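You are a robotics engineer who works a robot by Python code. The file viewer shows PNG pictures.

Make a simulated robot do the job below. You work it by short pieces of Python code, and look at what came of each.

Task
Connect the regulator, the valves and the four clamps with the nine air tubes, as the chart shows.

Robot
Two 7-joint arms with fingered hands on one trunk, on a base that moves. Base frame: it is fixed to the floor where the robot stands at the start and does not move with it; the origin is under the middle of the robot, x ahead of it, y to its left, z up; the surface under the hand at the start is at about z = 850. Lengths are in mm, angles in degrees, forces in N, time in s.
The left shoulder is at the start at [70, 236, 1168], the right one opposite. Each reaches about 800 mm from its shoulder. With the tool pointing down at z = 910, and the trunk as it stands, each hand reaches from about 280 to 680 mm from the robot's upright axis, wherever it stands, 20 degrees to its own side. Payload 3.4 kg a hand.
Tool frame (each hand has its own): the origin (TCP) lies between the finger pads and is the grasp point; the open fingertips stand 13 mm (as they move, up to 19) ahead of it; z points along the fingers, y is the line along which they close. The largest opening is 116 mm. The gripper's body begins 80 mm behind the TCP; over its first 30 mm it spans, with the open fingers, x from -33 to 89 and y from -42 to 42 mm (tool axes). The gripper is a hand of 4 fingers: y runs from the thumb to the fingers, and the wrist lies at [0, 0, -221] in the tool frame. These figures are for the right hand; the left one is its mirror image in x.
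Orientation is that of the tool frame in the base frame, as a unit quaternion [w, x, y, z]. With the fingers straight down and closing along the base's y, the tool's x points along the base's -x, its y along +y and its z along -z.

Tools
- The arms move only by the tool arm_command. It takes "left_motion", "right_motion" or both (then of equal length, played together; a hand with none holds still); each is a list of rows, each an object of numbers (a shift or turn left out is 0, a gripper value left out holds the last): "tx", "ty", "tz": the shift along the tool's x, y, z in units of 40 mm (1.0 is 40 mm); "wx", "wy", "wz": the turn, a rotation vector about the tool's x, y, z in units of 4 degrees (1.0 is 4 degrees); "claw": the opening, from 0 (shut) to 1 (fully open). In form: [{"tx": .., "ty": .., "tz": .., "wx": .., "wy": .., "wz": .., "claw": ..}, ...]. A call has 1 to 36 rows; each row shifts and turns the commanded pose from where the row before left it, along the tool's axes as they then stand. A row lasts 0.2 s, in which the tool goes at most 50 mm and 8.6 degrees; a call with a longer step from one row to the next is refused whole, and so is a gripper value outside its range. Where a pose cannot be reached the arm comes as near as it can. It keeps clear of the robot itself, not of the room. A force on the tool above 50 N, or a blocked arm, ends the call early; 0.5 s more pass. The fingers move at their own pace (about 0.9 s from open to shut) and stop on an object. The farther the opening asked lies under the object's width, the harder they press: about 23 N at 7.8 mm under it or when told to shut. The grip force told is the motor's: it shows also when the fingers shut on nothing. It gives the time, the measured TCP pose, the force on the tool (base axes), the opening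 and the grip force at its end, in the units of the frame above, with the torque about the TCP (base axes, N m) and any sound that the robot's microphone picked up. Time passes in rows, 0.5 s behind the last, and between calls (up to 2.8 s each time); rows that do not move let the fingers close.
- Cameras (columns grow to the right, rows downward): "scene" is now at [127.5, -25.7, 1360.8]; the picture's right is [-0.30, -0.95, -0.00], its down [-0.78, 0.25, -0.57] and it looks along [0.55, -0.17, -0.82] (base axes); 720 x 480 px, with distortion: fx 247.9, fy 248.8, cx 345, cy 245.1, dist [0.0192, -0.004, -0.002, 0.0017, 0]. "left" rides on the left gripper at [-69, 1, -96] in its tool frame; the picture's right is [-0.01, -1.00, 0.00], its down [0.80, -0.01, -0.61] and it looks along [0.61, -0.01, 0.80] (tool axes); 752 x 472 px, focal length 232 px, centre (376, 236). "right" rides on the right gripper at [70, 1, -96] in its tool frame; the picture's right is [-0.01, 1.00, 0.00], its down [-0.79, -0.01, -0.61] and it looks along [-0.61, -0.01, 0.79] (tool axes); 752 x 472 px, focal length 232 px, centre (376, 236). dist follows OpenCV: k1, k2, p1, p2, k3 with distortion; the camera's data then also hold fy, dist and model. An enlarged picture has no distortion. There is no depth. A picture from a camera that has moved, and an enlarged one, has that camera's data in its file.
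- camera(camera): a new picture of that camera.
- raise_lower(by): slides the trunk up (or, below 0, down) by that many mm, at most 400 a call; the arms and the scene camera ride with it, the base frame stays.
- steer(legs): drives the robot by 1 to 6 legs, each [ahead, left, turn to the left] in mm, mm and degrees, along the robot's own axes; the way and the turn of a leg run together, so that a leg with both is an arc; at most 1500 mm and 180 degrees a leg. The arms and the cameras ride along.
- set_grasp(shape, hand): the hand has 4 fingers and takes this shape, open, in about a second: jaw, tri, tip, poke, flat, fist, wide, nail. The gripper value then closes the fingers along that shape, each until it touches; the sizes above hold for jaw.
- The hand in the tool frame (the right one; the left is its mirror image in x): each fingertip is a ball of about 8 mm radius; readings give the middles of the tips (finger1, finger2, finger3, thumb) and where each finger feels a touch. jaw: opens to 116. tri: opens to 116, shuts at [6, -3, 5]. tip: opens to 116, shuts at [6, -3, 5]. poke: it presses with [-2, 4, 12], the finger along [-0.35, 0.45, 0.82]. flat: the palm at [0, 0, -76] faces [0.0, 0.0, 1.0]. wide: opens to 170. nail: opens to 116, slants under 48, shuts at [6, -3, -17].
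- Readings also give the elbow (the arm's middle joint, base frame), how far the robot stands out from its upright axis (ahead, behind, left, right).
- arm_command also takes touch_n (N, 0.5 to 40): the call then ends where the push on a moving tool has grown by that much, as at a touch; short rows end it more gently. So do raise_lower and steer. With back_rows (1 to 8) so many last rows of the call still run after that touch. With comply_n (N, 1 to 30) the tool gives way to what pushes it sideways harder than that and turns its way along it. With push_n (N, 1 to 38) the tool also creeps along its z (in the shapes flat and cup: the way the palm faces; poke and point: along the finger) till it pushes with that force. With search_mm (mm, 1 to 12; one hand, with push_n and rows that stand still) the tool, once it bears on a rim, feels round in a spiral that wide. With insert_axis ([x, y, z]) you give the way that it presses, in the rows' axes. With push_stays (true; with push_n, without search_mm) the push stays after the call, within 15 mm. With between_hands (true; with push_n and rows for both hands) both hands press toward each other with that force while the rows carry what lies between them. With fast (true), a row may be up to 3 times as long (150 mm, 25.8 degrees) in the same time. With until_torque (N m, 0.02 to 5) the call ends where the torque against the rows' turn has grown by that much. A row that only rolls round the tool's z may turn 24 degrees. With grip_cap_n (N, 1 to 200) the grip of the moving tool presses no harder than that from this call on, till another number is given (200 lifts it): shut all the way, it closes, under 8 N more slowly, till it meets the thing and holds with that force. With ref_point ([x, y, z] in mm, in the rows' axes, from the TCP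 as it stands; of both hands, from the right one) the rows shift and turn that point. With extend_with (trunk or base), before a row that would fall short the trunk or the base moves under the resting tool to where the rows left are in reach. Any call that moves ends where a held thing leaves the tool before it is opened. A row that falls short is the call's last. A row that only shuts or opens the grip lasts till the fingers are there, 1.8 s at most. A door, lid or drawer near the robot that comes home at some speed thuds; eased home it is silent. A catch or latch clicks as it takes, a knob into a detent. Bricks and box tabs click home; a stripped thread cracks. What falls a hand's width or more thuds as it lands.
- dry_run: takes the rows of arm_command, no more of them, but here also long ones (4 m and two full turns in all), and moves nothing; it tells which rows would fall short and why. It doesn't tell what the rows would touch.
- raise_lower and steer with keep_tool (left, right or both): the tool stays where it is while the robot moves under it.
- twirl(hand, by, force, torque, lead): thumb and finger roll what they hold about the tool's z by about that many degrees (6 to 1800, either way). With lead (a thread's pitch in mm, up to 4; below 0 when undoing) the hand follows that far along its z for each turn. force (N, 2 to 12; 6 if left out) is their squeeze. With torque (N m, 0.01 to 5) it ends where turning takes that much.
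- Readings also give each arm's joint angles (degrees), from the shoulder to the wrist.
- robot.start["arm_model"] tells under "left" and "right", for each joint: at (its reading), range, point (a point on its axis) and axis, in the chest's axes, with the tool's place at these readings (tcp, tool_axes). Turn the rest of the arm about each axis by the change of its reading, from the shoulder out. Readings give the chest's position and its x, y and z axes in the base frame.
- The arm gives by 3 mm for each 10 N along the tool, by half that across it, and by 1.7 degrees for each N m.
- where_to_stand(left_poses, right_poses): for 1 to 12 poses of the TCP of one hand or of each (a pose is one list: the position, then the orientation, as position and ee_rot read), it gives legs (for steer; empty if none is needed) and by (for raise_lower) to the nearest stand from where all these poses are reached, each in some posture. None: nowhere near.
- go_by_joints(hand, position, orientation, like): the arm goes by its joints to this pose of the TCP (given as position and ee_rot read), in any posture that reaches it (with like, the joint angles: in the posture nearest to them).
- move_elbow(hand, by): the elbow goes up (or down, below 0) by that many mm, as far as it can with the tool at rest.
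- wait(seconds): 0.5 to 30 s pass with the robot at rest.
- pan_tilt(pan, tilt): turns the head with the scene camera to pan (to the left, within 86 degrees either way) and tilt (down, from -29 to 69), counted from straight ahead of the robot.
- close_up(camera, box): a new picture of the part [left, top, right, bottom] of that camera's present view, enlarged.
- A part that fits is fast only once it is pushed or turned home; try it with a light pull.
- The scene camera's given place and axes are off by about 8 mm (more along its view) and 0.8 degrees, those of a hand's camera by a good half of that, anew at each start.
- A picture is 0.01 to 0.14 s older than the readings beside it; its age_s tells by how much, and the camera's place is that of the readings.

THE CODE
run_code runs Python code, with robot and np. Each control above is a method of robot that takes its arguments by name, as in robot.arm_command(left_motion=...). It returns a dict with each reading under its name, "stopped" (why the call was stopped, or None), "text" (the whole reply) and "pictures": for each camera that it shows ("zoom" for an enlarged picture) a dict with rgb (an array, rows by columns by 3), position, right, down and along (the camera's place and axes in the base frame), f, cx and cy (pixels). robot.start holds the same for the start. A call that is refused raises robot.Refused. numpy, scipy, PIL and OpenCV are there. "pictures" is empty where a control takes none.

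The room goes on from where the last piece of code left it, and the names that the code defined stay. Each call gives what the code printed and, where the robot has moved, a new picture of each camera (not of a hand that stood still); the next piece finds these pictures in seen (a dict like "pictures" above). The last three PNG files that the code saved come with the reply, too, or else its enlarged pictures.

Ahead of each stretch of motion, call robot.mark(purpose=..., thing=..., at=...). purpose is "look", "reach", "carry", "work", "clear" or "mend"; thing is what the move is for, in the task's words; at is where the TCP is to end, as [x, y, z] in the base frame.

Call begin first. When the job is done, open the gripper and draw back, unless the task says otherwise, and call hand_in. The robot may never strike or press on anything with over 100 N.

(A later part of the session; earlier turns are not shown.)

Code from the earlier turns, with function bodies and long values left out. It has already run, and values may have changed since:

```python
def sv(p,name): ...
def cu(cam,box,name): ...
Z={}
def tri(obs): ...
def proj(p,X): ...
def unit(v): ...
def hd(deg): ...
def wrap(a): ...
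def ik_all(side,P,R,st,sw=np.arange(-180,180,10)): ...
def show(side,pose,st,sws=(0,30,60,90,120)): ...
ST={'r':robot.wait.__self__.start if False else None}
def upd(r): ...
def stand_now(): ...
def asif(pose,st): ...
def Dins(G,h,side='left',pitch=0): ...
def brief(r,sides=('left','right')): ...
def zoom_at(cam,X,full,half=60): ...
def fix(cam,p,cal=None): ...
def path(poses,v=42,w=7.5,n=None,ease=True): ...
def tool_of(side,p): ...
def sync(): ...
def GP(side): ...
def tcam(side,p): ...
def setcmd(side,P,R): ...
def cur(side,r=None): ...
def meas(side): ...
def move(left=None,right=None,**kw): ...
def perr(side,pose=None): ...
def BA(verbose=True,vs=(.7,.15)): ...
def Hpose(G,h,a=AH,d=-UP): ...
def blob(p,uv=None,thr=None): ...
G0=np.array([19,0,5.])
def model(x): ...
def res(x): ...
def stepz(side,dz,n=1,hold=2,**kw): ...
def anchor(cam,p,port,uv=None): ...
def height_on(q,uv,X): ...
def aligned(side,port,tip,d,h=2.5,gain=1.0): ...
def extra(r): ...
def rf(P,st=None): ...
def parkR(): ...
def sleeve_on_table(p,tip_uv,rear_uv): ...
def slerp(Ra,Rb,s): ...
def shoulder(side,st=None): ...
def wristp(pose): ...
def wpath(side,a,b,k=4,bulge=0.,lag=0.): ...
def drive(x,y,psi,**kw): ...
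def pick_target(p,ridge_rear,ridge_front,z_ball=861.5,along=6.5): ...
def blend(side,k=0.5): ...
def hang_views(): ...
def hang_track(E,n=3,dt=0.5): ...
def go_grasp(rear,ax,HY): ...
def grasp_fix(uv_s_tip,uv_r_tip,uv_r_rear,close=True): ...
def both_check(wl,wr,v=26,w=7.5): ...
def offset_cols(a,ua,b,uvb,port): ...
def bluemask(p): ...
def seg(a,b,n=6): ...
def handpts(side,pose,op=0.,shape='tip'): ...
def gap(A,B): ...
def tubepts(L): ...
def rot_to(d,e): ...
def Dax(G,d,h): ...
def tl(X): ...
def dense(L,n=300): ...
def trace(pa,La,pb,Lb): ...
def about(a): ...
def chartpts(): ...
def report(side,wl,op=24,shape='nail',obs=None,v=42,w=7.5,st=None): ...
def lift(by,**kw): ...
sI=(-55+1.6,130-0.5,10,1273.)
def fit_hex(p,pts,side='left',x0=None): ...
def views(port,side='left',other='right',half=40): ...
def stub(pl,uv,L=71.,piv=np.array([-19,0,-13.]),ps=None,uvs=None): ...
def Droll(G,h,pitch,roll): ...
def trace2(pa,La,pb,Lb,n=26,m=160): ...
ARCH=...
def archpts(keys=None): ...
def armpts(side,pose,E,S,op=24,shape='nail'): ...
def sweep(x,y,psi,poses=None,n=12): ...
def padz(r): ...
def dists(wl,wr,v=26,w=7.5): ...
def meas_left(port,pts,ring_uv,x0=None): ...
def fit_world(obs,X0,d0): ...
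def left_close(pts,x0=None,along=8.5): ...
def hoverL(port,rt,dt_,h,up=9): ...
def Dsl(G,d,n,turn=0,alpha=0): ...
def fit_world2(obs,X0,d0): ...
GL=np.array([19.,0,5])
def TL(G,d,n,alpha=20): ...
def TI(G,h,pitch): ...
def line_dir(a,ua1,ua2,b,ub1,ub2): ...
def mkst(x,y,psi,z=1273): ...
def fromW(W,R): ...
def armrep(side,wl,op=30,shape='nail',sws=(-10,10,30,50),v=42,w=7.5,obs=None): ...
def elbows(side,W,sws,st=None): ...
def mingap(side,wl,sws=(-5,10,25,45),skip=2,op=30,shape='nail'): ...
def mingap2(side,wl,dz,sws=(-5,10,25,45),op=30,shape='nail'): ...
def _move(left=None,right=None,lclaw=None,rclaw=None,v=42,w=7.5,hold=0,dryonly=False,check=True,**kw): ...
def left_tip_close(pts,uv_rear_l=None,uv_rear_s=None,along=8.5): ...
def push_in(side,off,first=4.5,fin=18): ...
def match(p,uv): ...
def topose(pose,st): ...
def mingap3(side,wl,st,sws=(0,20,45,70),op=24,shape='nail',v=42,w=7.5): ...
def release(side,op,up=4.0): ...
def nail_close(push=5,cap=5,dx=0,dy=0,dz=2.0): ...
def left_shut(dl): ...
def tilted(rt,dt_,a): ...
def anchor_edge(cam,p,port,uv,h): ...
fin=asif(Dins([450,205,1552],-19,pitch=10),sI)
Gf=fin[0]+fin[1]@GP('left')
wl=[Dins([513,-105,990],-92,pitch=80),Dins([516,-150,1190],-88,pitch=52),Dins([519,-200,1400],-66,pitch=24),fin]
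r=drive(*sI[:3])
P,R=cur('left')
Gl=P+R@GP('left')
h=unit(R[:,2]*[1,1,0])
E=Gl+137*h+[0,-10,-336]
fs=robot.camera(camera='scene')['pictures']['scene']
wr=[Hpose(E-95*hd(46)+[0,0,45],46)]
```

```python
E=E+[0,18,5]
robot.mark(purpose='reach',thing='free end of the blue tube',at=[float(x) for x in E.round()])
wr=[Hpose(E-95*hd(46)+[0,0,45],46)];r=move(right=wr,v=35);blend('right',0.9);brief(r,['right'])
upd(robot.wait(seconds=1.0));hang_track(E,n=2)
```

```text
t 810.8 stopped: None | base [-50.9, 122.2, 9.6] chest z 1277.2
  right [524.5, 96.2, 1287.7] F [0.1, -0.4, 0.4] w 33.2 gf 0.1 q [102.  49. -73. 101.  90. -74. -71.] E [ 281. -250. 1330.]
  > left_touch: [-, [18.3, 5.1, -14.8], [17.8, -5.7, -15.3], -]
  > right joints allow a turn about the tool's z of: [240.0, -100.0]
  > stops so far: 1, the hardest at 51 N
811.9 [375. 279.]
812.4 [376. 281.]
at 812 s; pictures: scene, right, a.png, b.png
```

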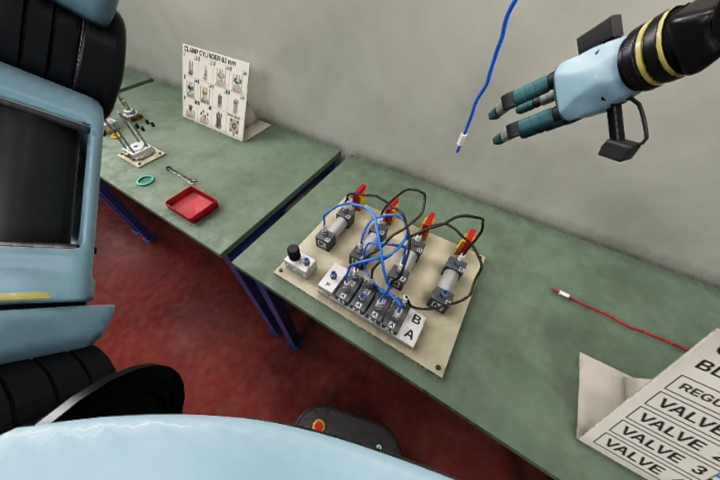

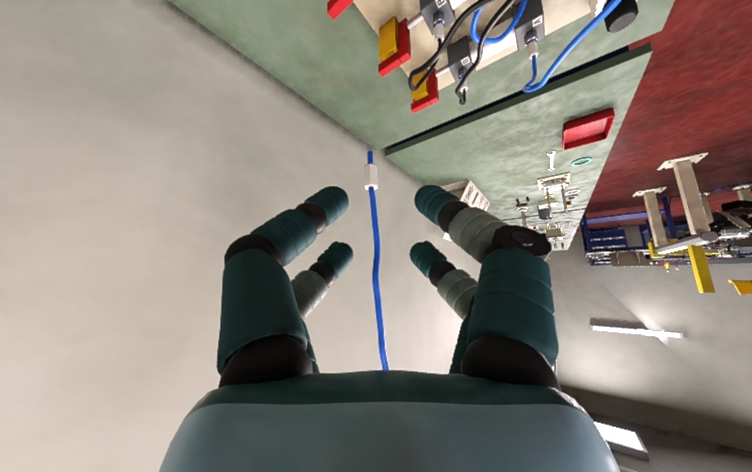

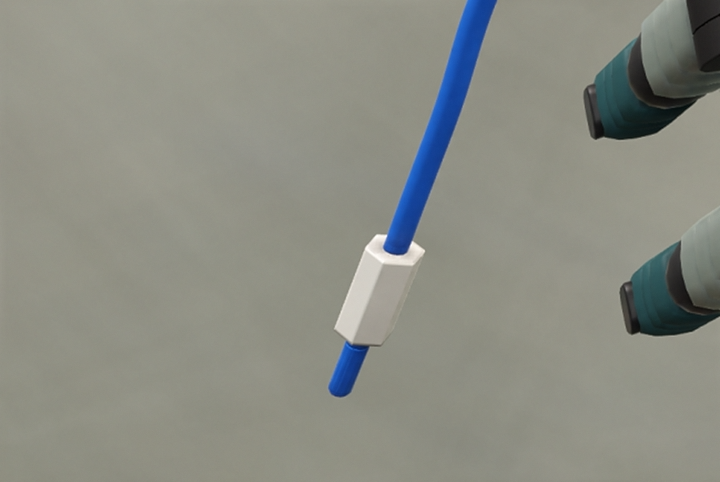

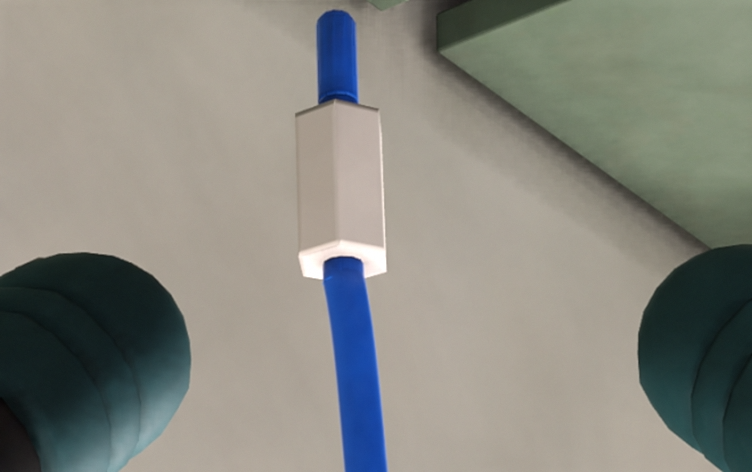

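```python
a,b=fix('scene',Z['h1']),fix('right',Z['h2'])
rear,e1=tri([(a,395,250),(b,343,263)]);tip,e2=tri([(a,339,391),(b,335.5,14)]);ax=unit(tip-rear);print(rear,tip,e1,e2,np.linalg.norm(tip-rear),ax)
X,d,cs=fit_world2([(b,0,0,339,240),(b,22,0,335,99),(b,0,1,386,249),(b,0,5,299,252),(b,22,1,378,109),(b,22,5,295,113),(b,37.7,None,335.5,13),(a,0,None,395,250),(a,37.7,None,339,391)],rear,ax)
print([round(np.degrees(np.arctan2(c[1],c[0]))) for c in cs])
```

```text
[ 590.2   154.68 1223.81] [ 591.42  154.35 1185.19] [0.63, 0.63] [0.31, 0.31] 38.643459078406956 [ 0.03 -0.01 -1.  ]
rear [ 591.   155.4 1223.8] dir [ 0.01 -0.03 -1.  ] tilt 1.6 az -69.0 rms 3.0
[-131, 169, 109, 49, -11, -71]
at 812 s; pictures: none, as the robot has not moved
```

```python
go_grasp(rear,unit(ax+d),49)
```

```text
t 814.1 stopped: None | base [-51.0, 122.2, 9.6] chest z 1276.8
  right [597.3, 161.8, 1233.6] F [-0.6, -0.5, 0.7] w 33.2 gf 0.1 q [ 96.  33. -78.  80.  86. -65. -80.] E [ 317. -178. 1311.]
  > left_touch: [-, [17.8, 4.5, -14.8], [17.8, -5.1, -14.6], -]
  > right joints allow a turn about the tool's z of: [250.0, -90.0]
  > stops so far: 1, the hardest at 51 N
  err right [-1.4  0.2  0.8] [ 0.1 -0.1 -0.2]
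at 814 s; pictures: scene, right, a.png, b.png
```

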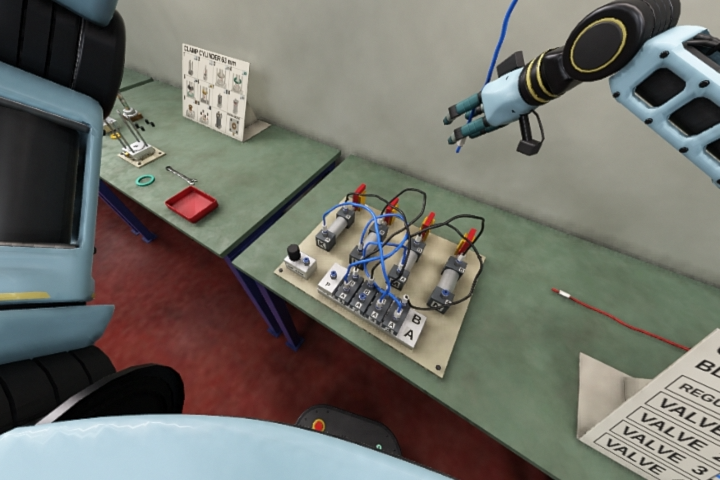

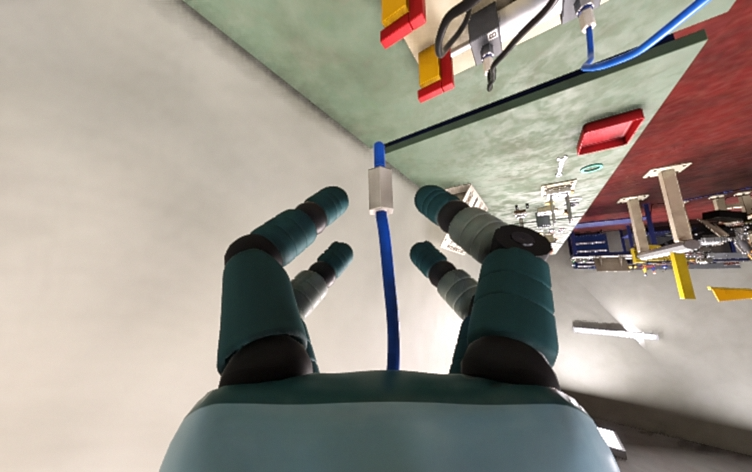

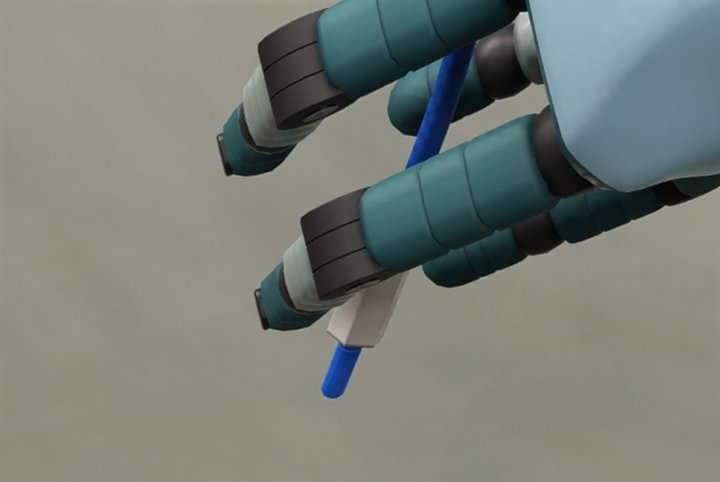

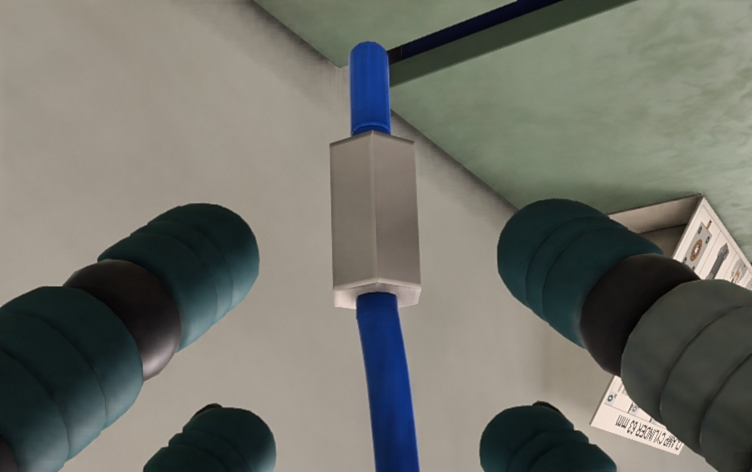

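```python
grasp_fix((331,394),(368,43),(377,297))
```

```text
ahead by size -3.3 by two views 0.5 [0.42, 0.42]
rear at -6.4 shift [ 2.36 -0.39  0.08]
4.1 2.9 [[16.3, 8.3, 7.5], None, None, [17.3, -5.4, 5.4]]
t 817.3 stopped: None | base [-51.0, 122.2, 9.6] chest z 1276.8
  right [596.3, 160.1, 1230.9] F [-0.6, 0.4, -0.6] w 5.7 gf 10.3 q [ 96.  33. -78.  81.  85. -65. -80.] E [ 315. -182. 1310.]
  > left_touch: [-, [17.8, 4.8, -14.5], [18.1, -6.6, -14.4], -]
  > right_touch: [[16.6, 7.9, 5.9], -, -, [16.2, -5.5, 6.3]]
  > right joints allow a turn about the tool's z of: [250.0, -90.0]
  > stops so far: 1, the hardest at 51 N
at 817 s; pictures: scene, right, a.png, b.png
```

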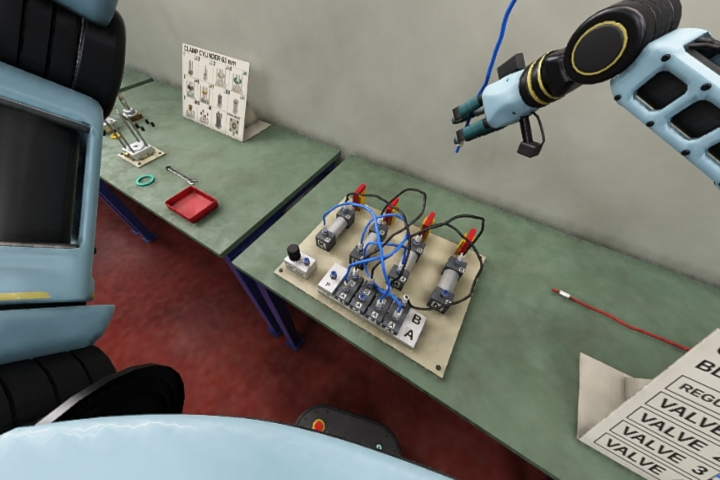

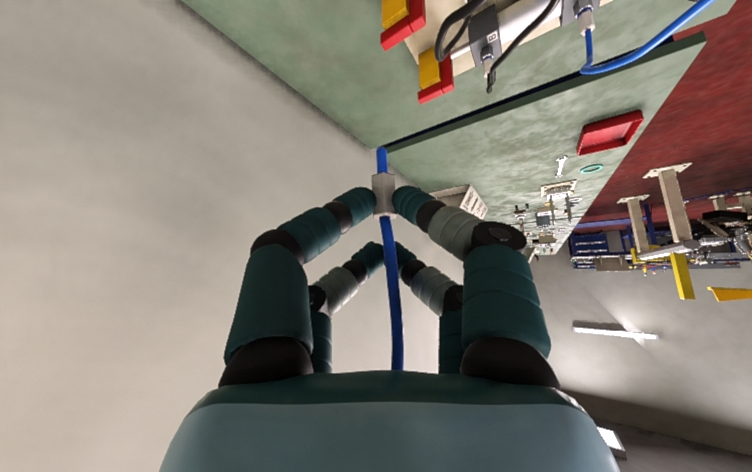

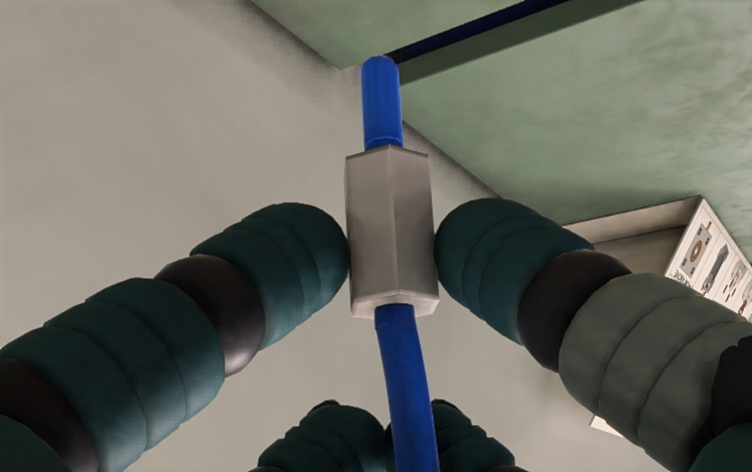

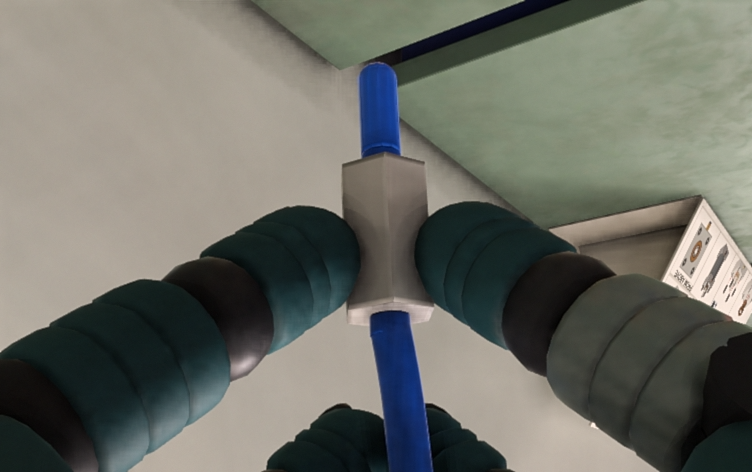

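```python
wl=[Dins([410,210,1400],-27,pitch=8),Dins([420,160,1215],-30,pitch=0)];wr=[Hpose([610,60,1300],48),Hpose([575,60,1410],52)]
dists(wl,wr,v=22,w=6);ok=both_check(wl,wr,v=22,w=6);mingap3('left',[cur('left')]+wl,stand_now(),sws=(20,45,70,95))
if ok:
    robot.mark(purpose='carry',thing='blue tube for valve 2 A to clamp N A',at=[435,151,1234])
    r=move(left=wl,right=wr,v=22,w=6);brief(r)
    Z['l']=cu('left',[296,180,456,320],'a.png')
```

```text
[(372, -67), (363, -65), (348, -60), (334, -56), (322, -51), (310, -45), (299, -40), (288, -34), (277, -27), (266, -20), (254, -13), (245, -5), (238, 3), (235, 11), (236, 20), (241, 28), (249, 36), (261, 43), (268, 46)]
ends apart max 372 hands apart min 146
11 rows; chart [387. 387. 387. 387.] loops [104. 104. 104. 104.] wall 464 wrist 273 455
t 821.4 stopped: None | base [-51.0, 122.2, 9.6] chest z 1277.0
  left [435.7, 150.3, 1231.0] F [0.1, -0.4, 0.1] w 1.2 gf 5.3 q [ 48.  34. -62. 132.  -4. -49. 149.] E [ 140.  526. 1124.]
  right [581.7, 66.9, 1426.3] F [0.4, 0.0, -1.0] w 5.2 gf 10.3 q [116.  31. -68.  57.  99. -89. -99.] E [ 294. -181. 1395.]
  > right_touch: [[16.5, 8.2, 6.3], -, -, [16.1, -5.4, 6.1]]
  > left joints allow a turn about the tool's z of: [360.0, -90.0]
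  > right joints allow a turn about the tool's z of: [270.0, -70.0]
  > stops so far: 1, the hardest at 51 N
at 821 s; pictures: scene, right, left, a.png
```

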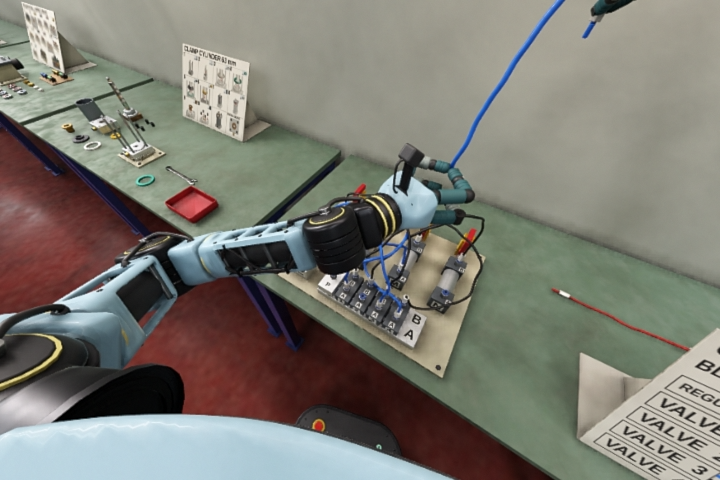

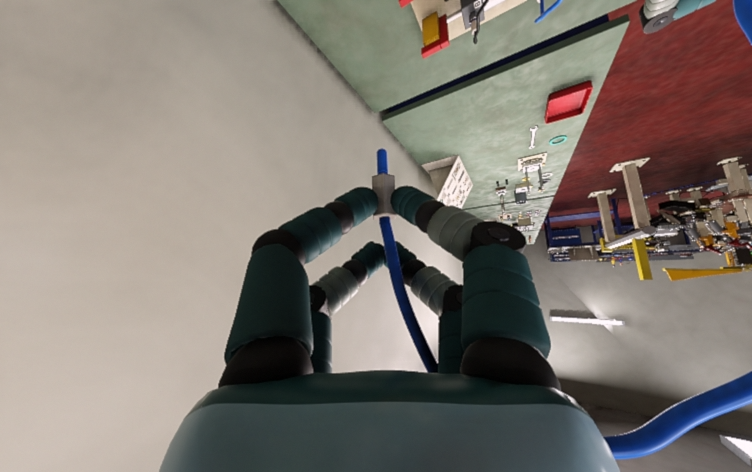

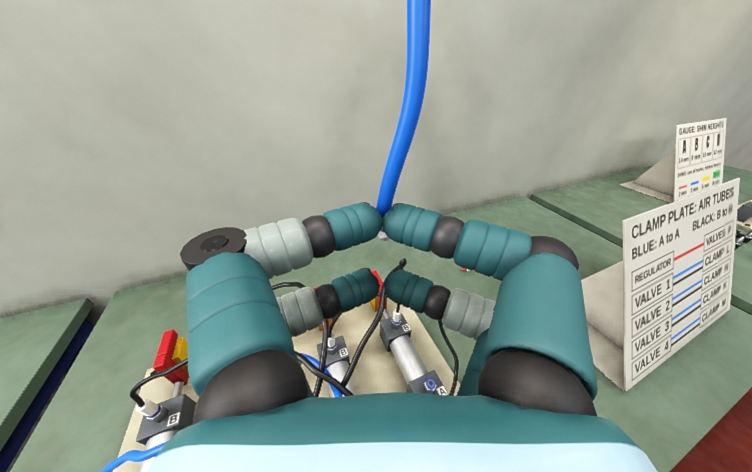

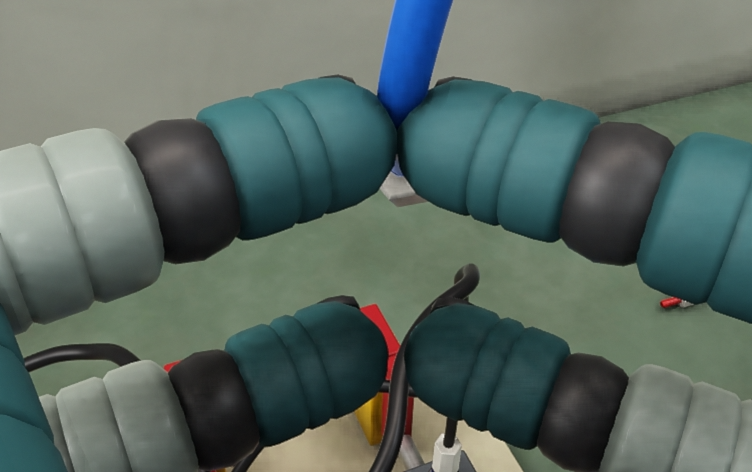

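```python
robot.mark(purpose='reach',thing='hanging sleeve of the blue tube',at=[450,140,1190])
upd(robot.set_grasp(shape='tip',hand='left'));r=upd(robot.wait(seconds=1.0));blend('left',0.9)
fl=robot.camera(camera='left')['pictures']['left'];fs=robot.camera(camera='scene')['pictures']['scene']
Z['l']=cu('left',[326,190,436,290],'a.png')
Z['s']=cu('scene',[400,150,490,230],'b.png')
```

```text
at 824 s; pictures: scene, left, a.png, b.png
```

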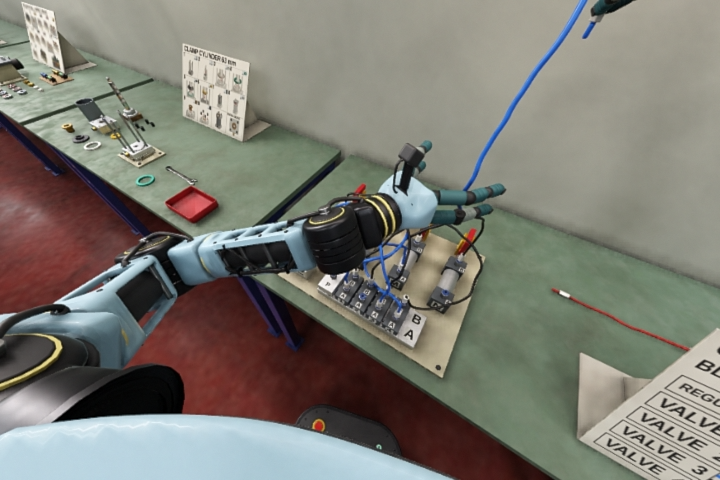

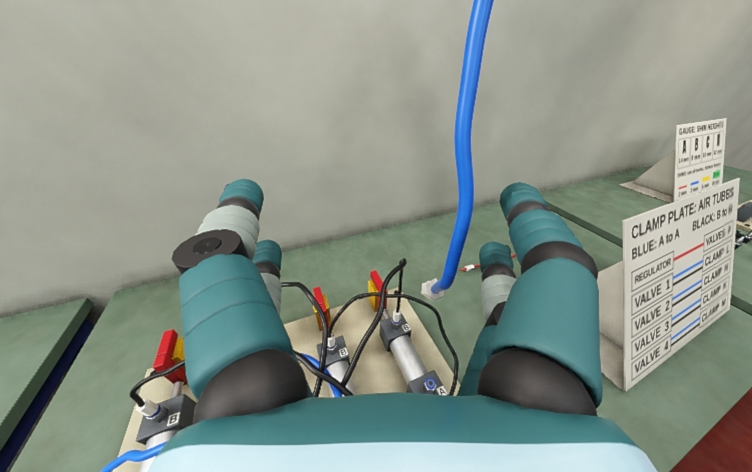

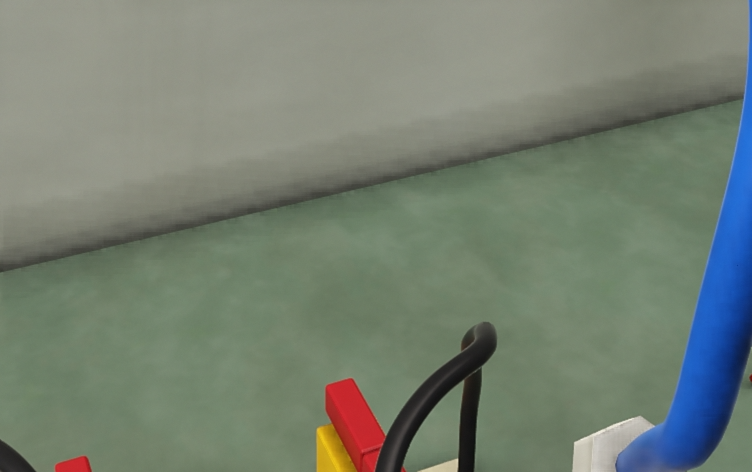

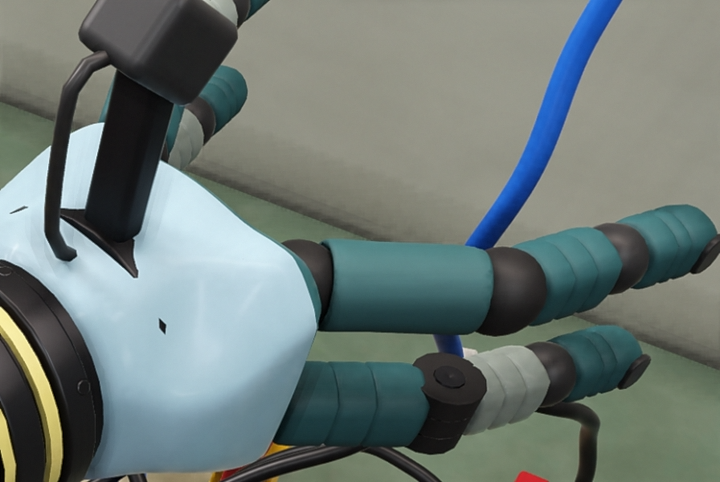

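```python
Z['l']=cu('left',[408,270,458,310],'a.png')
Z['s']=cu('scene',[440,190,480,230],'b.png')
fr=robot.camera(camera='right')['pictures']['right'];print(proj(fr,[440,110,1195]))
```

```text
[ 668.67 -280.07]
at 824 s; pictures: a.png, b.png
```

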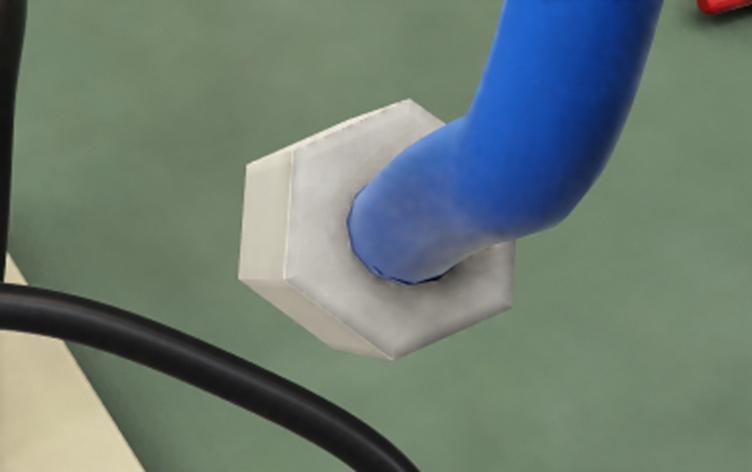

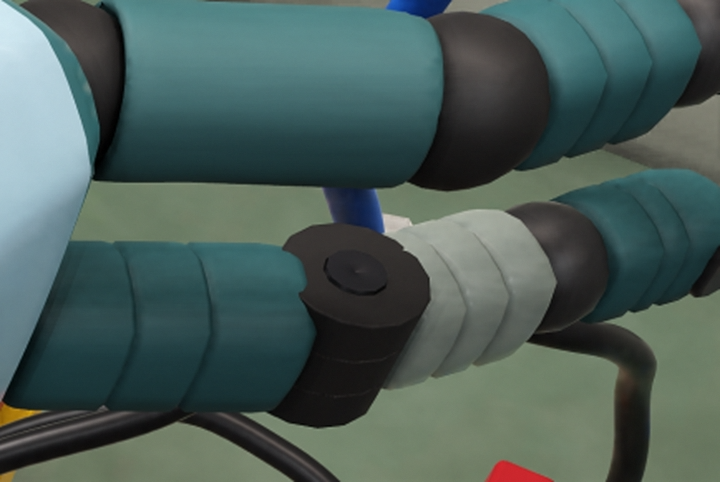

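```python
c=fix('left',Z['l'])
obs=[(c,0,0,393,359),(c,0,1,286,279),(c,0,2,293,149),(c,0,3,409,99),(c,0,5,514,305),(c,22,0,335,349),(c,22,1,239,278),(c,22,2,246,165)]
X,d,cs=fit_world2(obs,np.array([420,125,1205.]),np.array([0.6,-0.2,-0.75]))
print(proj(fix('scene',Z['s']),X))
for cc in cs:
    T=TL(X+8.5*d,d,-cc,25);z=T[1][:,2];print(cc.round(2),'tool az',np.degrees(np.arctan2(z[1],z[0])).round(),'pitch',np.degrees(np.arcsin(-z[2])).round(),'y',T[1][:,1].round(2))
P,R=cur('left');print('in tool',(R.T@(X-P)).round(1),(R.T@d).round(2))
```

```text
rear [ 419.1  121.1 1185.6] dir [ 0.49 -0.39 -0.78] tilt 38.7 az -38.0 rms 0.9
[349.66 244.92]
[-0.62  0.48 -0.63] tool az -38.0 pitch -14.0 y [ 0.62  0.79 -0.  ]
[ 0.23  0.92 -0.32] tool az -90.0 pitch 2.0 y [ 0.84 -0.02  0.54]
[0.84 0.44 0.31] tool az -134.0 pitch 38.0 y [ 0.23 -0.81  0.54]
[ 0.62 -0.48  0.63] tool az 143.0 pitch 64.0 y [-0.62 -0.79  0.  ]
[-0.23 -0.92  0.32] tool az 58.0 pitch 38.0 y [-0.84  0.02 -0.54]
[-0.84 -0.44 -0.31] tool az 14.0 pitch 3.0 y [-0.23  0.81 -0.54]
in tool [ 45.8 -33.7   0.4] [ 0.78 -0.09  0.62]
at 824 s; pictures: none, as the robot has not moved
```

```python
for k in (0,0.15,0.28):
    n=-unit((1-k)*cs[5]+k*cs[0]);T=TL(X+8.5*d,d,n,25);z=T[1][:,2];print(k,'az',np.degrees(np.arctan2(z[1],z[0])).round(),'pitch',np.degrees(np.arcsin(-z[2])).round(),T[0].round(),'W',wristp(T).round(),round(np.linalg.norm(wristp(T)-shoulder('left'))))
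    show('left',T,stand_now(),(0,20,45,70))
    wl=[(T[0]-12*z,slerp(cur('left')[1],T[1],0.8)),T];move(left=wl,v=20,w=6,dryonly=True)
    mingap3('left',[cur('left')]+wl,stand_now(),sws=(20,45,70),op=60,shape='tip',v=20,w=6)
    print([ (p[1].T@(X-p[0])).round().tolist() for p in path([cur('left')]+wl,20,6)])
```

```text
0 az 14.0 pitch 3.0 [ 417.  127. 1195.] W [ 202.   74. 1206.] 375
    0 [  9. -17. -61. 111. -72. -74. 169.] E [  51.  272. 1029.] clr 115
    0 [  9. -17. -61. 111. 108.  74. -11.] E [  51.  272. 1029.] clr 115
    20 [ 25. -10. -67. 111. 120.  89.  -5.] E [ 113.  315. 1042.] clr 128
    45 [ 46.  -3. -78. 111. 137. 104.   8.] E [ 182.  357. 1093.] clr 179
    70 [  67.   -1.  -90.  111.  -22. -115. -155.] E [ 232.  376. 1172.] clr 258
    70 [ 67.  -1. -90. 111. 158. 115.  25.] E [ 232.  376. 1172.] clr 258
11 rows; left hand would fall short: row 10, 11 (row 10: the arm would meet the robot's body; short by 4.0 mm and 3.0 degrees; another posture of the arm reaches the last pose; with extend_with the robot looks for a place from which the rows are in reach)
12 rows; chart [325. 325. 325.] loops [58. 58. 58.] wall 467 wrist 283 375
[[46.0, -34.0, 0.0], [42.0, -26.0, 2.0], [36.0, -16.0, 5.0], [30.0, -8.0, 8.0], [24.0, -3.0, 10.0], [19.0, -0.0, 12.0], [15.0, 1.0, 13.0], [13.0, 1.0, 14.0], [11.0, 1.0, 14.0], [11.0, 0.0, 12.0], [11.0, -0.0, 5.0], [11.0, 0.0, 1.0]]
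0.15 az 8.0 pitch -1.0 [ 417.  126. 1195.] W [ 197.   97. 1192.] 358
    0 [  7. -12. -60. 115. -69. -66. 166.] E [  39.  292. 1019.] clr 105
    0 [  7. -12. -60. 115. 111.  66. -14.] E [  39.  292. 1019.] clr 105
    20 [ 23.  -5. -67. 115. 120.  80.  -7.] E [ 101.  339. 1033.] clr 119
    45 [ 44.   2. -78. 115. 135.  96.   5.] E [ 174.  381. 1084.] clr 170
    70 [  66.    4.  -92.  115.  -26. -108. -158.] E [ 227.  399. 1165.] clr 251
    70 [ 66.   4. -92. 115. 154. 108.  22.] E [ 227.  399. 1165.] clr 251
9 rows; every row is in reach
10 rows; chart [327. 327. 327.] loops [57. 57. 57.] wall 467 wrist 283 358
[[46.0, -34.0, 0.0], [41.0, -25.0, 3.0], [33.0, -14.0, 7.0], [25.0, -6.0, 10.0], [19.0, -2.0, 12.0], [14.0, 0.0, 13.0], [11.0, 1.0, 14.0], [11.0, 1.0, 14.0], [11.0, 0.0, 6.0], [11.0, 0.0, 1.0]]
0.28 az 1.0 pitch -4.0 [ 417.  126. 1196.] W [ 196.  121. 1179.] 343
    0 [  5.  -8. -58. 119. -66. -57. 162.] E [  27.  312. 1012.] clr 98
    0 [  5.  -8. -58. 119. 114.  57. -18.] E [  27.  312. 1012.] clr 98
    20 [ 21.   1. -66. 119. -58. -71. 170.] E [  90.  362. 1025.] clr 111
    20 [ 21.   1. -66. 119. 122.  71. -10.] E [  90.  362. 1025.] clr 111
    45 [ 42.   8. -78. 119. 134.  88.   3.] E [ 164.  406. 1077.] clr 163
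    70 [  65.    9.  -93.  119.  -31. -100. -161.] E [ 220.  424. 1159.] clr 245
    70 [ 65.   9. -93. 119. 150. 100.  19.] E [ 220.  424. 1159.] clr 245
8 rows; every row is in reach
9 rows; chart [328. 328. 328.] loops [56. 56. 56.] wall 467 wrist 282 343
[[46.0, -34.0, 0.0], [41.0, -25.0, 3.0], [31.0, -13.0, 8.0], [23.0, -6.0, 12.0], [16.0, -1.0, 13.0], [12.0, 0.0, 14.0], [11.0, 0.0, 14.0], [11.0, -0.0, 7.0], [11.0, 0.0, 1.0]]
at 824 s; pictures: scene
```

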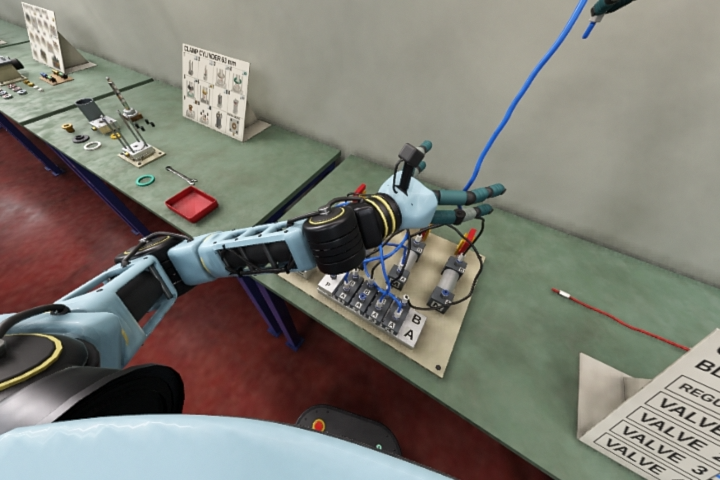

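```python
n=-unit(0.77*cs[5]+0.23*cs[0]);T=TL(X+8.5*d,d,n,25)
r=move(left=[T],v=20,w=6,lclaw=[(0.5,38)],hold=2);brief(r,['left']);perr('left')
Z['l']=cu('left',[316,200,446,300],'a.png')
```

```text
t 826.7 stopped: None | base [-51.0, 122.2, 9.6] chest z 1277.1
  left [417.4, 125.3, 1198.8] F [-0.9, 0.3, 0.7] w 36.9 gf 0.0 q [ 13.  -6. -62. 118. -64. -67. 166.] E [  58.  329. 1019.]
  > right_touch: [[16.3, 6.3, 5.9], -, -, [15.0, -3.7, 6.0]]
  > left joints allow a turn about the tool's z of: [360.0, 0.0]
  > stops so far: 1, the hardest at 51 N
  err left [ 0.6 -0.9  3.3] [ 0.  -0.  -0.1]
at 827 s; pictures: scene, left, a.png
```

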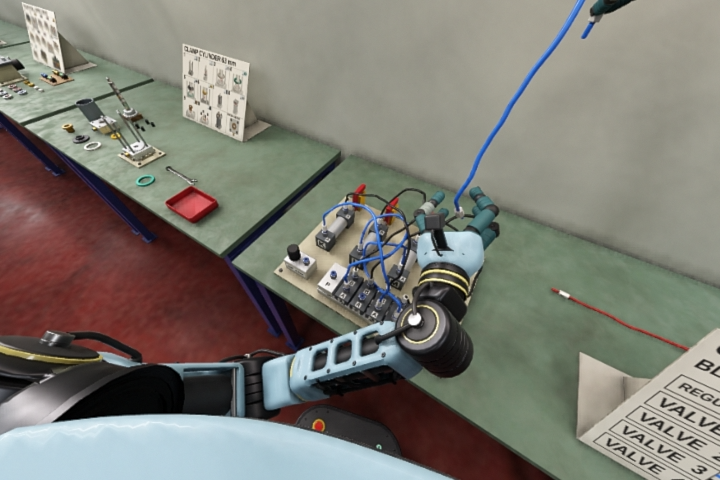

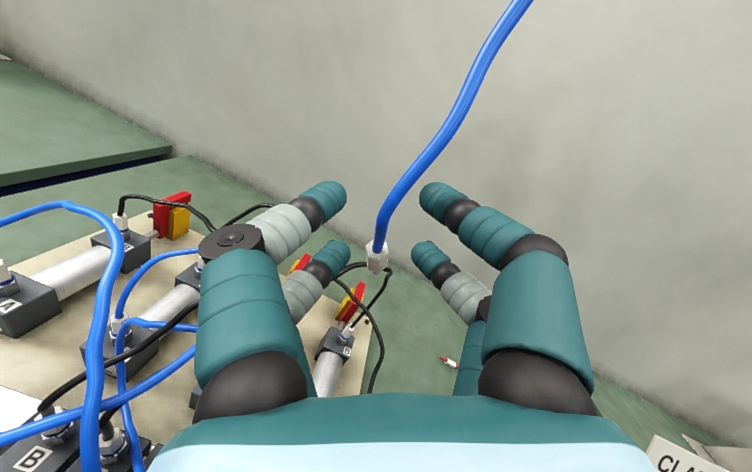

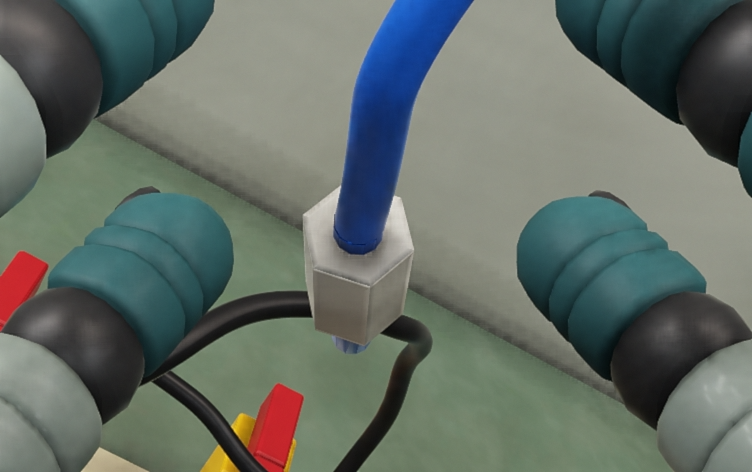

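```python
pts=[(0,0,370,283),(0,1,414,249),(0,2,400,197),(0,5,313,267),(0,4,304,214),(22,0,364,345),(22,1,403,313),(22,5,315,330)]
o=left_tip_close(pts);print(o)
```

```text
rear [14.2  2.   3.3] tip [48.4  2.1 19. ] tip fwd tilt 24.6 side tilt 0.3 rms 0.6
shift [3.1 2.3 2.6]
1.6 None
None
at 831 s; pictures: scene, left, a.png
```

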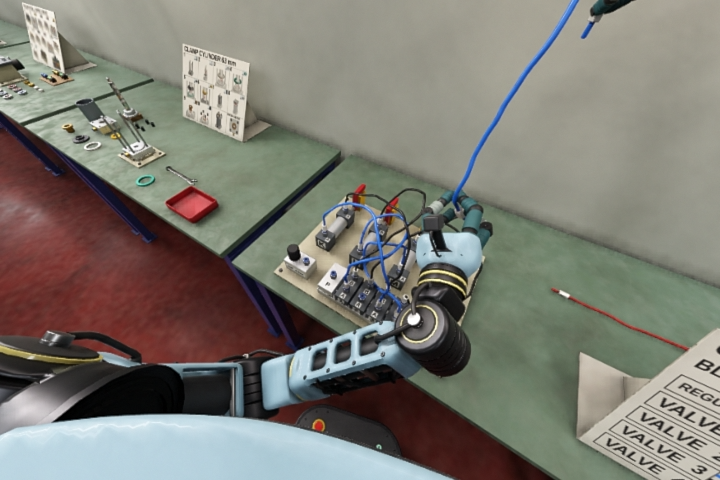

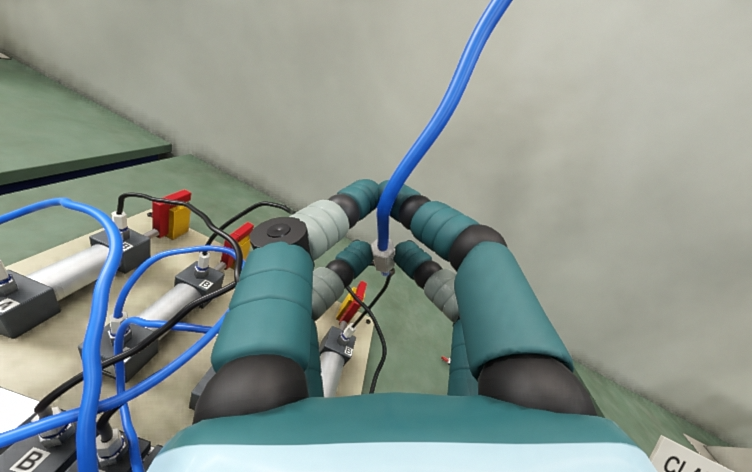

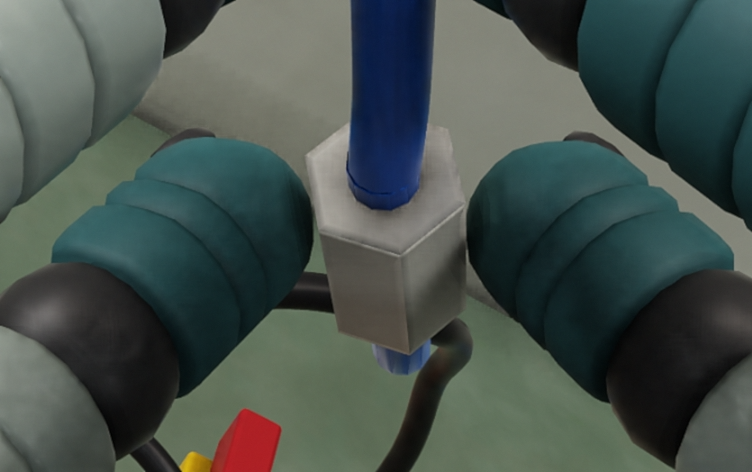

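```python
rt,dt_=fit_hex(Z['l'],[(0,0,400,254),(0,1,465,205),(0,2,449,130),(0,5,319,233),(0,4,306,154),(22,0,409,352),(22,5,338,330),(22,1,465,305)],x0=[11,0,1,0,-25,0]);print(rt+8.5*dt_,ST['r']['left_fingertips'])
if np.abs(rt+8.5*dt_-[18.8,-0.3,4.2]).max()<2.2:
    r=upd(robot.arm_command(left_motion=[{"claw":0.0},{"tz":0}],grip_cap_n=200));print(r['left_grip_force'],r.get('left_touch'))
    Z['l']=cu('left',[346,220,416,290],'a.png')
```

```text
rear [11.2 -0.8  1.8] tip [45.7 -3.9 16.8] tip fwd tilt 23.3 side tilt -4.8 rms 1.0
[18.99 -1.51  5.21] [[-18.8, 8.2, 6.9], [18.7, 13.0, 4.8], [19.0, -16.2, 5.5], [-18.5, -3.3, 5.7]]
22.8 [None, [19.2, 3.8, 3.8], [19.3, -7.6, 4.8], None]
at 832 s; pictures: scene, a.png
```

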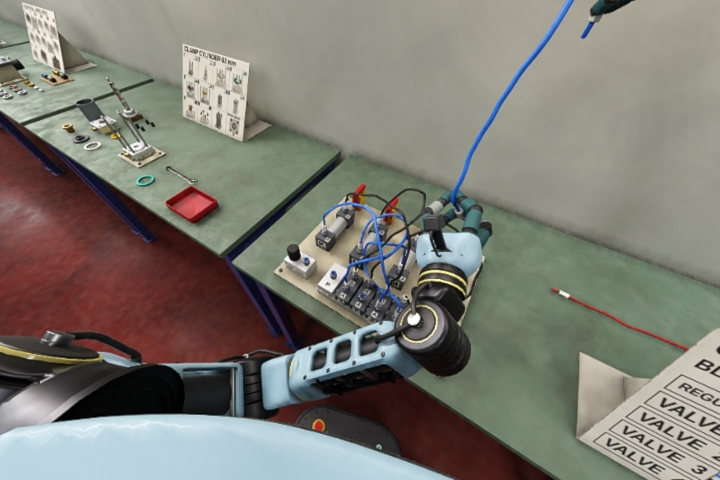

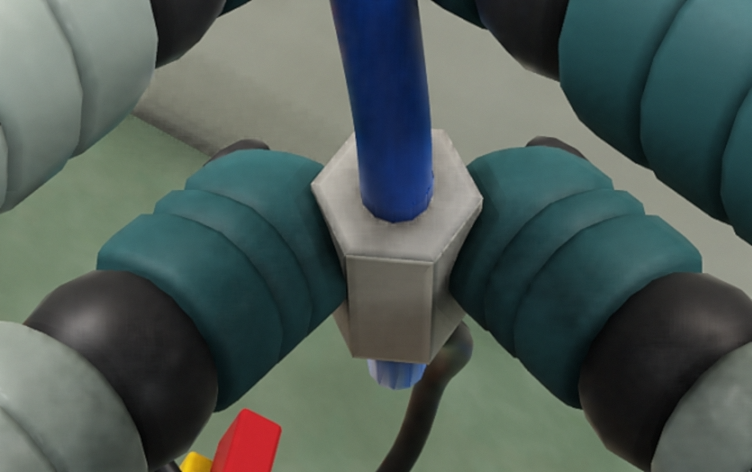

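```python
rt,dt_=fit_hex(Z['l'],[(0,0,434,262),(0,1,482,200),(0,2,441,131),(0,5,346,256),(0,4,312,186),(22,0,430,363),(22,5,351,357)],x0=[11,0,1,0,-25,0]);print(rt+8.5*dt_)
blend('left',0.9)
for h in (-5,3,10):
    H=hoverL('2A',*tilted(rt,dt_,6),h,up=10);z=H[1][:,2];print(h,H[0].round(),'pitch',np.degrees(np.arcsin(-z[2])).round(),'W',wristp(H).round(),round(np.linalg.norm(wristp(H)-shoulder('left'))))
    show('left',H,stand_now(),(0,20,45,70))
    A=handpts('left',H,12,'tip');print({k:round(gap(A,archpts([k]))) for k in ARCH})
```

```text
rear [11.7 -1.7  0.8] tip [46.6 -3.3 15.1] tip fwd tilt 22.2 side tilt -2.5 rms 1.0
[19.58 -2.06  4.04]
-5 [340. 239. 983.] pitch 28.0 W [ 145.  252. 1088.] 278
    0 [-19.  18. -41. 134. -33. -55. 123.] E [-100.  420. 1018.] clr 104
    0 [-19.  18. -41. 134. 147.  55. -57.] E [-100.  420. 1018.] clr 104
    20 [ -4.  31. -53. 134. -32. -65. 140.] E [ -42.  485. 1029.] clr 115
    20 [ -4.  31. -53. 134. 148.  65. -40.] E [ -42.  485. 1029.] clr 115
    45 [ 23.  41. -77. 134. -27. -76. 160.] E [  43.  539. 1073.] clr 159
    45 [ 23.  41. -77. 134. 153.  76. -20.] E [  43.  539. 1073.] clr 159
    70 [  55.   41. -105.  134.  162.   84.    1.] E [ 128.  552. 1140.] clr 226
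{'1B': 24, '1A': -3, '4B': 74, '4A': 35, '2B': 21, '3B': 40, '3A': 7}
3 [340. 240. 983.] pitch 28.0 W [ 145.  225. 1088.] 290
    0 [-15.  17. -48. 132. -43. -64. 134.] E [ -81.  416. 1013.] clr 99
    0 [-15.  17. -48. 132. 137.  64. -46.] E [ -81.  416. 1013.] clr 99
    20 [  2.  28. -60. 132. -38. -76. 148.] E [ -18.  475. 1024.] clr 110
    20 [  2.  28. -60. 132. 142.  76. -32.] E [ -18.  475. 1024.] clr 110
    45 [ 28.  36. -83. 132. -28. -88. 166.] E [  69.  520. 1068.] clr 154
    45 [ 28.  36. -83. 132. 152.  88. -14.] E [  69.  520. 1068.] clr 154
{'1B': 24, '1A': 0, '4B': 70, '4A': 33, '2B': 19, '3B': 40, '3A': 0}
10 [340. 241. 983.] pitch 28.0 W [ 148.  202. 1088.] 304
    0 [-11.  14. -52. 128. -49. -72. 141.] E [ -64.  406. 1008.] clr 94
    0 [-11.  14. -52. 128. 131.  72. -39.] E [ -64.  406. 1008.] clr 94
    20 [  6.  24. -65. 128. -42. -85. 153.] E [   1.  461. 1020.] clr 106
    20 [  6.  24. -65. 128. 138.  85. -27.] E [   1.  461. 1020.] clr 106
    45 [ 31.  30. -86. 128. -28. -97. 171.] E [  89.  501. 1064.] clr 150
    45 [ 31.  30. -86. 128. 152.  97.  -9.] E [  89.  501. 1064.] clr 150
    70 [  58.   28. -108.  128.  -12. -104. -169.] E [ 169.  503. 1135.] clr 221
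{'1B': 25, '1A': 2, '4B': 63, '4A': 26, '2B': 18, '3B': 39, '3A': -6}
at 832 s; pictures: none, as the robot has not moved
```

```python
st2=(-101,114,9.6,1277)
H=hoverL('2A',*tilted(rt,dt_,6),2,up=10);Gh=H[0]+H[1]@GL;print(Gh.round())
l0=topose(cur('left'),st2);r0=topose(cur('right'),st2);print(l0[0].round(),r0[0].round())
wl=[TI([320,205,1140],4,10),TI([300,237,1050],3,15),TI([305,239,995],2,22),H]
wr=[Hpose([470,60,1310],54),Hpose([428,68,1160],56)]
mingap3('left',[l0]+wl,st2,sws=(0,20,45),op=12,shape='tip',v=20,w=6)
mingap3('right',[r0]+wr,st2,sws=(20,45,70,95),op=12,shape='tip',v=20,w=6)
N=max(len(path(x,20,6))-1 for x in ([l0]+wl,[r0]+wr))
for p,q in zip(path([l0]+wl,20,6,n=N),path([r0]+wr,20,6,n=N)):
    A=handpts('left',p,12,'tip');g=p[0]+p[1]@GL;tp=p[0]+p[1]@(rt+37.7*dt_);print(g.round(),round(gap(A,archpts())),round(gap((tp[None],np.array([3.])),archpts())),'ends',round(np.linalg.norm(q[0]+q[1]@G0-g)),'W',round(np.linalg.norm(wristp(p)-shoulder('left',st2))),[o[1][6].round() for o in ik_all('left',*p,st2,np.array([0,20])) if o[1][5]<0])
sweep(*st2[:3])
```

```text
[335. 241. 964.]
[ 367.  119. 1194.] [ 531.   61. 1426.]
18 rows; chart [341. 341. 341.] loops [-1. -1. -1.] wall 542 wrist 246 350
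16 rows; chart [143. 135. 175. 227.] loops [62. 62. 62. 62.] wall 345 wrist 357 539
[ 374.  111. 1177.] 100 94 ends 283 W 350 [np.float64(164.0), np.float64(172.0)]
[ 368.  121. 1176.] 98 96 ends 280 W 338 [np.float64(159.0), np.float64(168.0)]
[ 358.  139. 1173.] 95 97 ends 277 W 318 [np.float64(152.0), np.float64(161.0)]
[ 347.  157. 1167.] 93 95 ends 276 W 299 [np.float64(144.0), np.float64(155.0)]
[ 338.  174. 1160.] 85 79 ends 278 W 282 [np.float64(137.0), np.float64(149.0)]
[ 328.  190. 1151.] 76 63 ends 282 W 267 [np.float64(131.0), np.float64(142.0)]
[ 321.  203. 1141.] 71 53 ends 284 W 257 [np.float64(125.0), np.float64(137.0)]
[ 314.  214. 1127.] 64 44 ends 288 W 250 [np.float64(125.0), np.float64(137.0)]
[ 309.  222. 1110.] 54 38 ends 293 W 246 [np.float64(127.0), np.float64(139.0)]
[ 305.  229. 1092.] 44 37 ends 296 W 246 [np.float64(129.0), np.float64(142.0)]
[ 302.  234. 1073.] 38 40 ends 299 W 249 [np.float64(132.0), np.float64(144.0)]
[ 300.  237. 1054.] 33 47 ends 300 W 256 [np.float64(134.0), np.float64(147.0)]
[ 300.  238. 1035.] 28 49 ends 300 W 263 [np.float64(134.0), np.float64(148.0)]
[ 302.  238. 1016.] 18 48 ends 299 W 272 [np.float64(134.0), np.float64(148.0)]
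[305. 239. 997.] 15 45 ends 298 W 281 [np.float64(133.0), np.float64(148.0)]
[314. 240. 980.] 12 40 ends 292 W 295 [np.float64(130.0), np.float64(145.0)]
[328. 240. 969.] 4 39 ends 282 W 310 [np.float64(126.0), np.float64(142.0)]
[335. 241. 964.] -1 40 ends 277 W 318 [np.float64(125.0), np.float64(140.0)]
left chart 328.0 loops 73.0 lowest 956.0
right chart 259.0 loops 277.0 lowest 1219.0
at 832 s; pictures: none, as the robot has not moved
```

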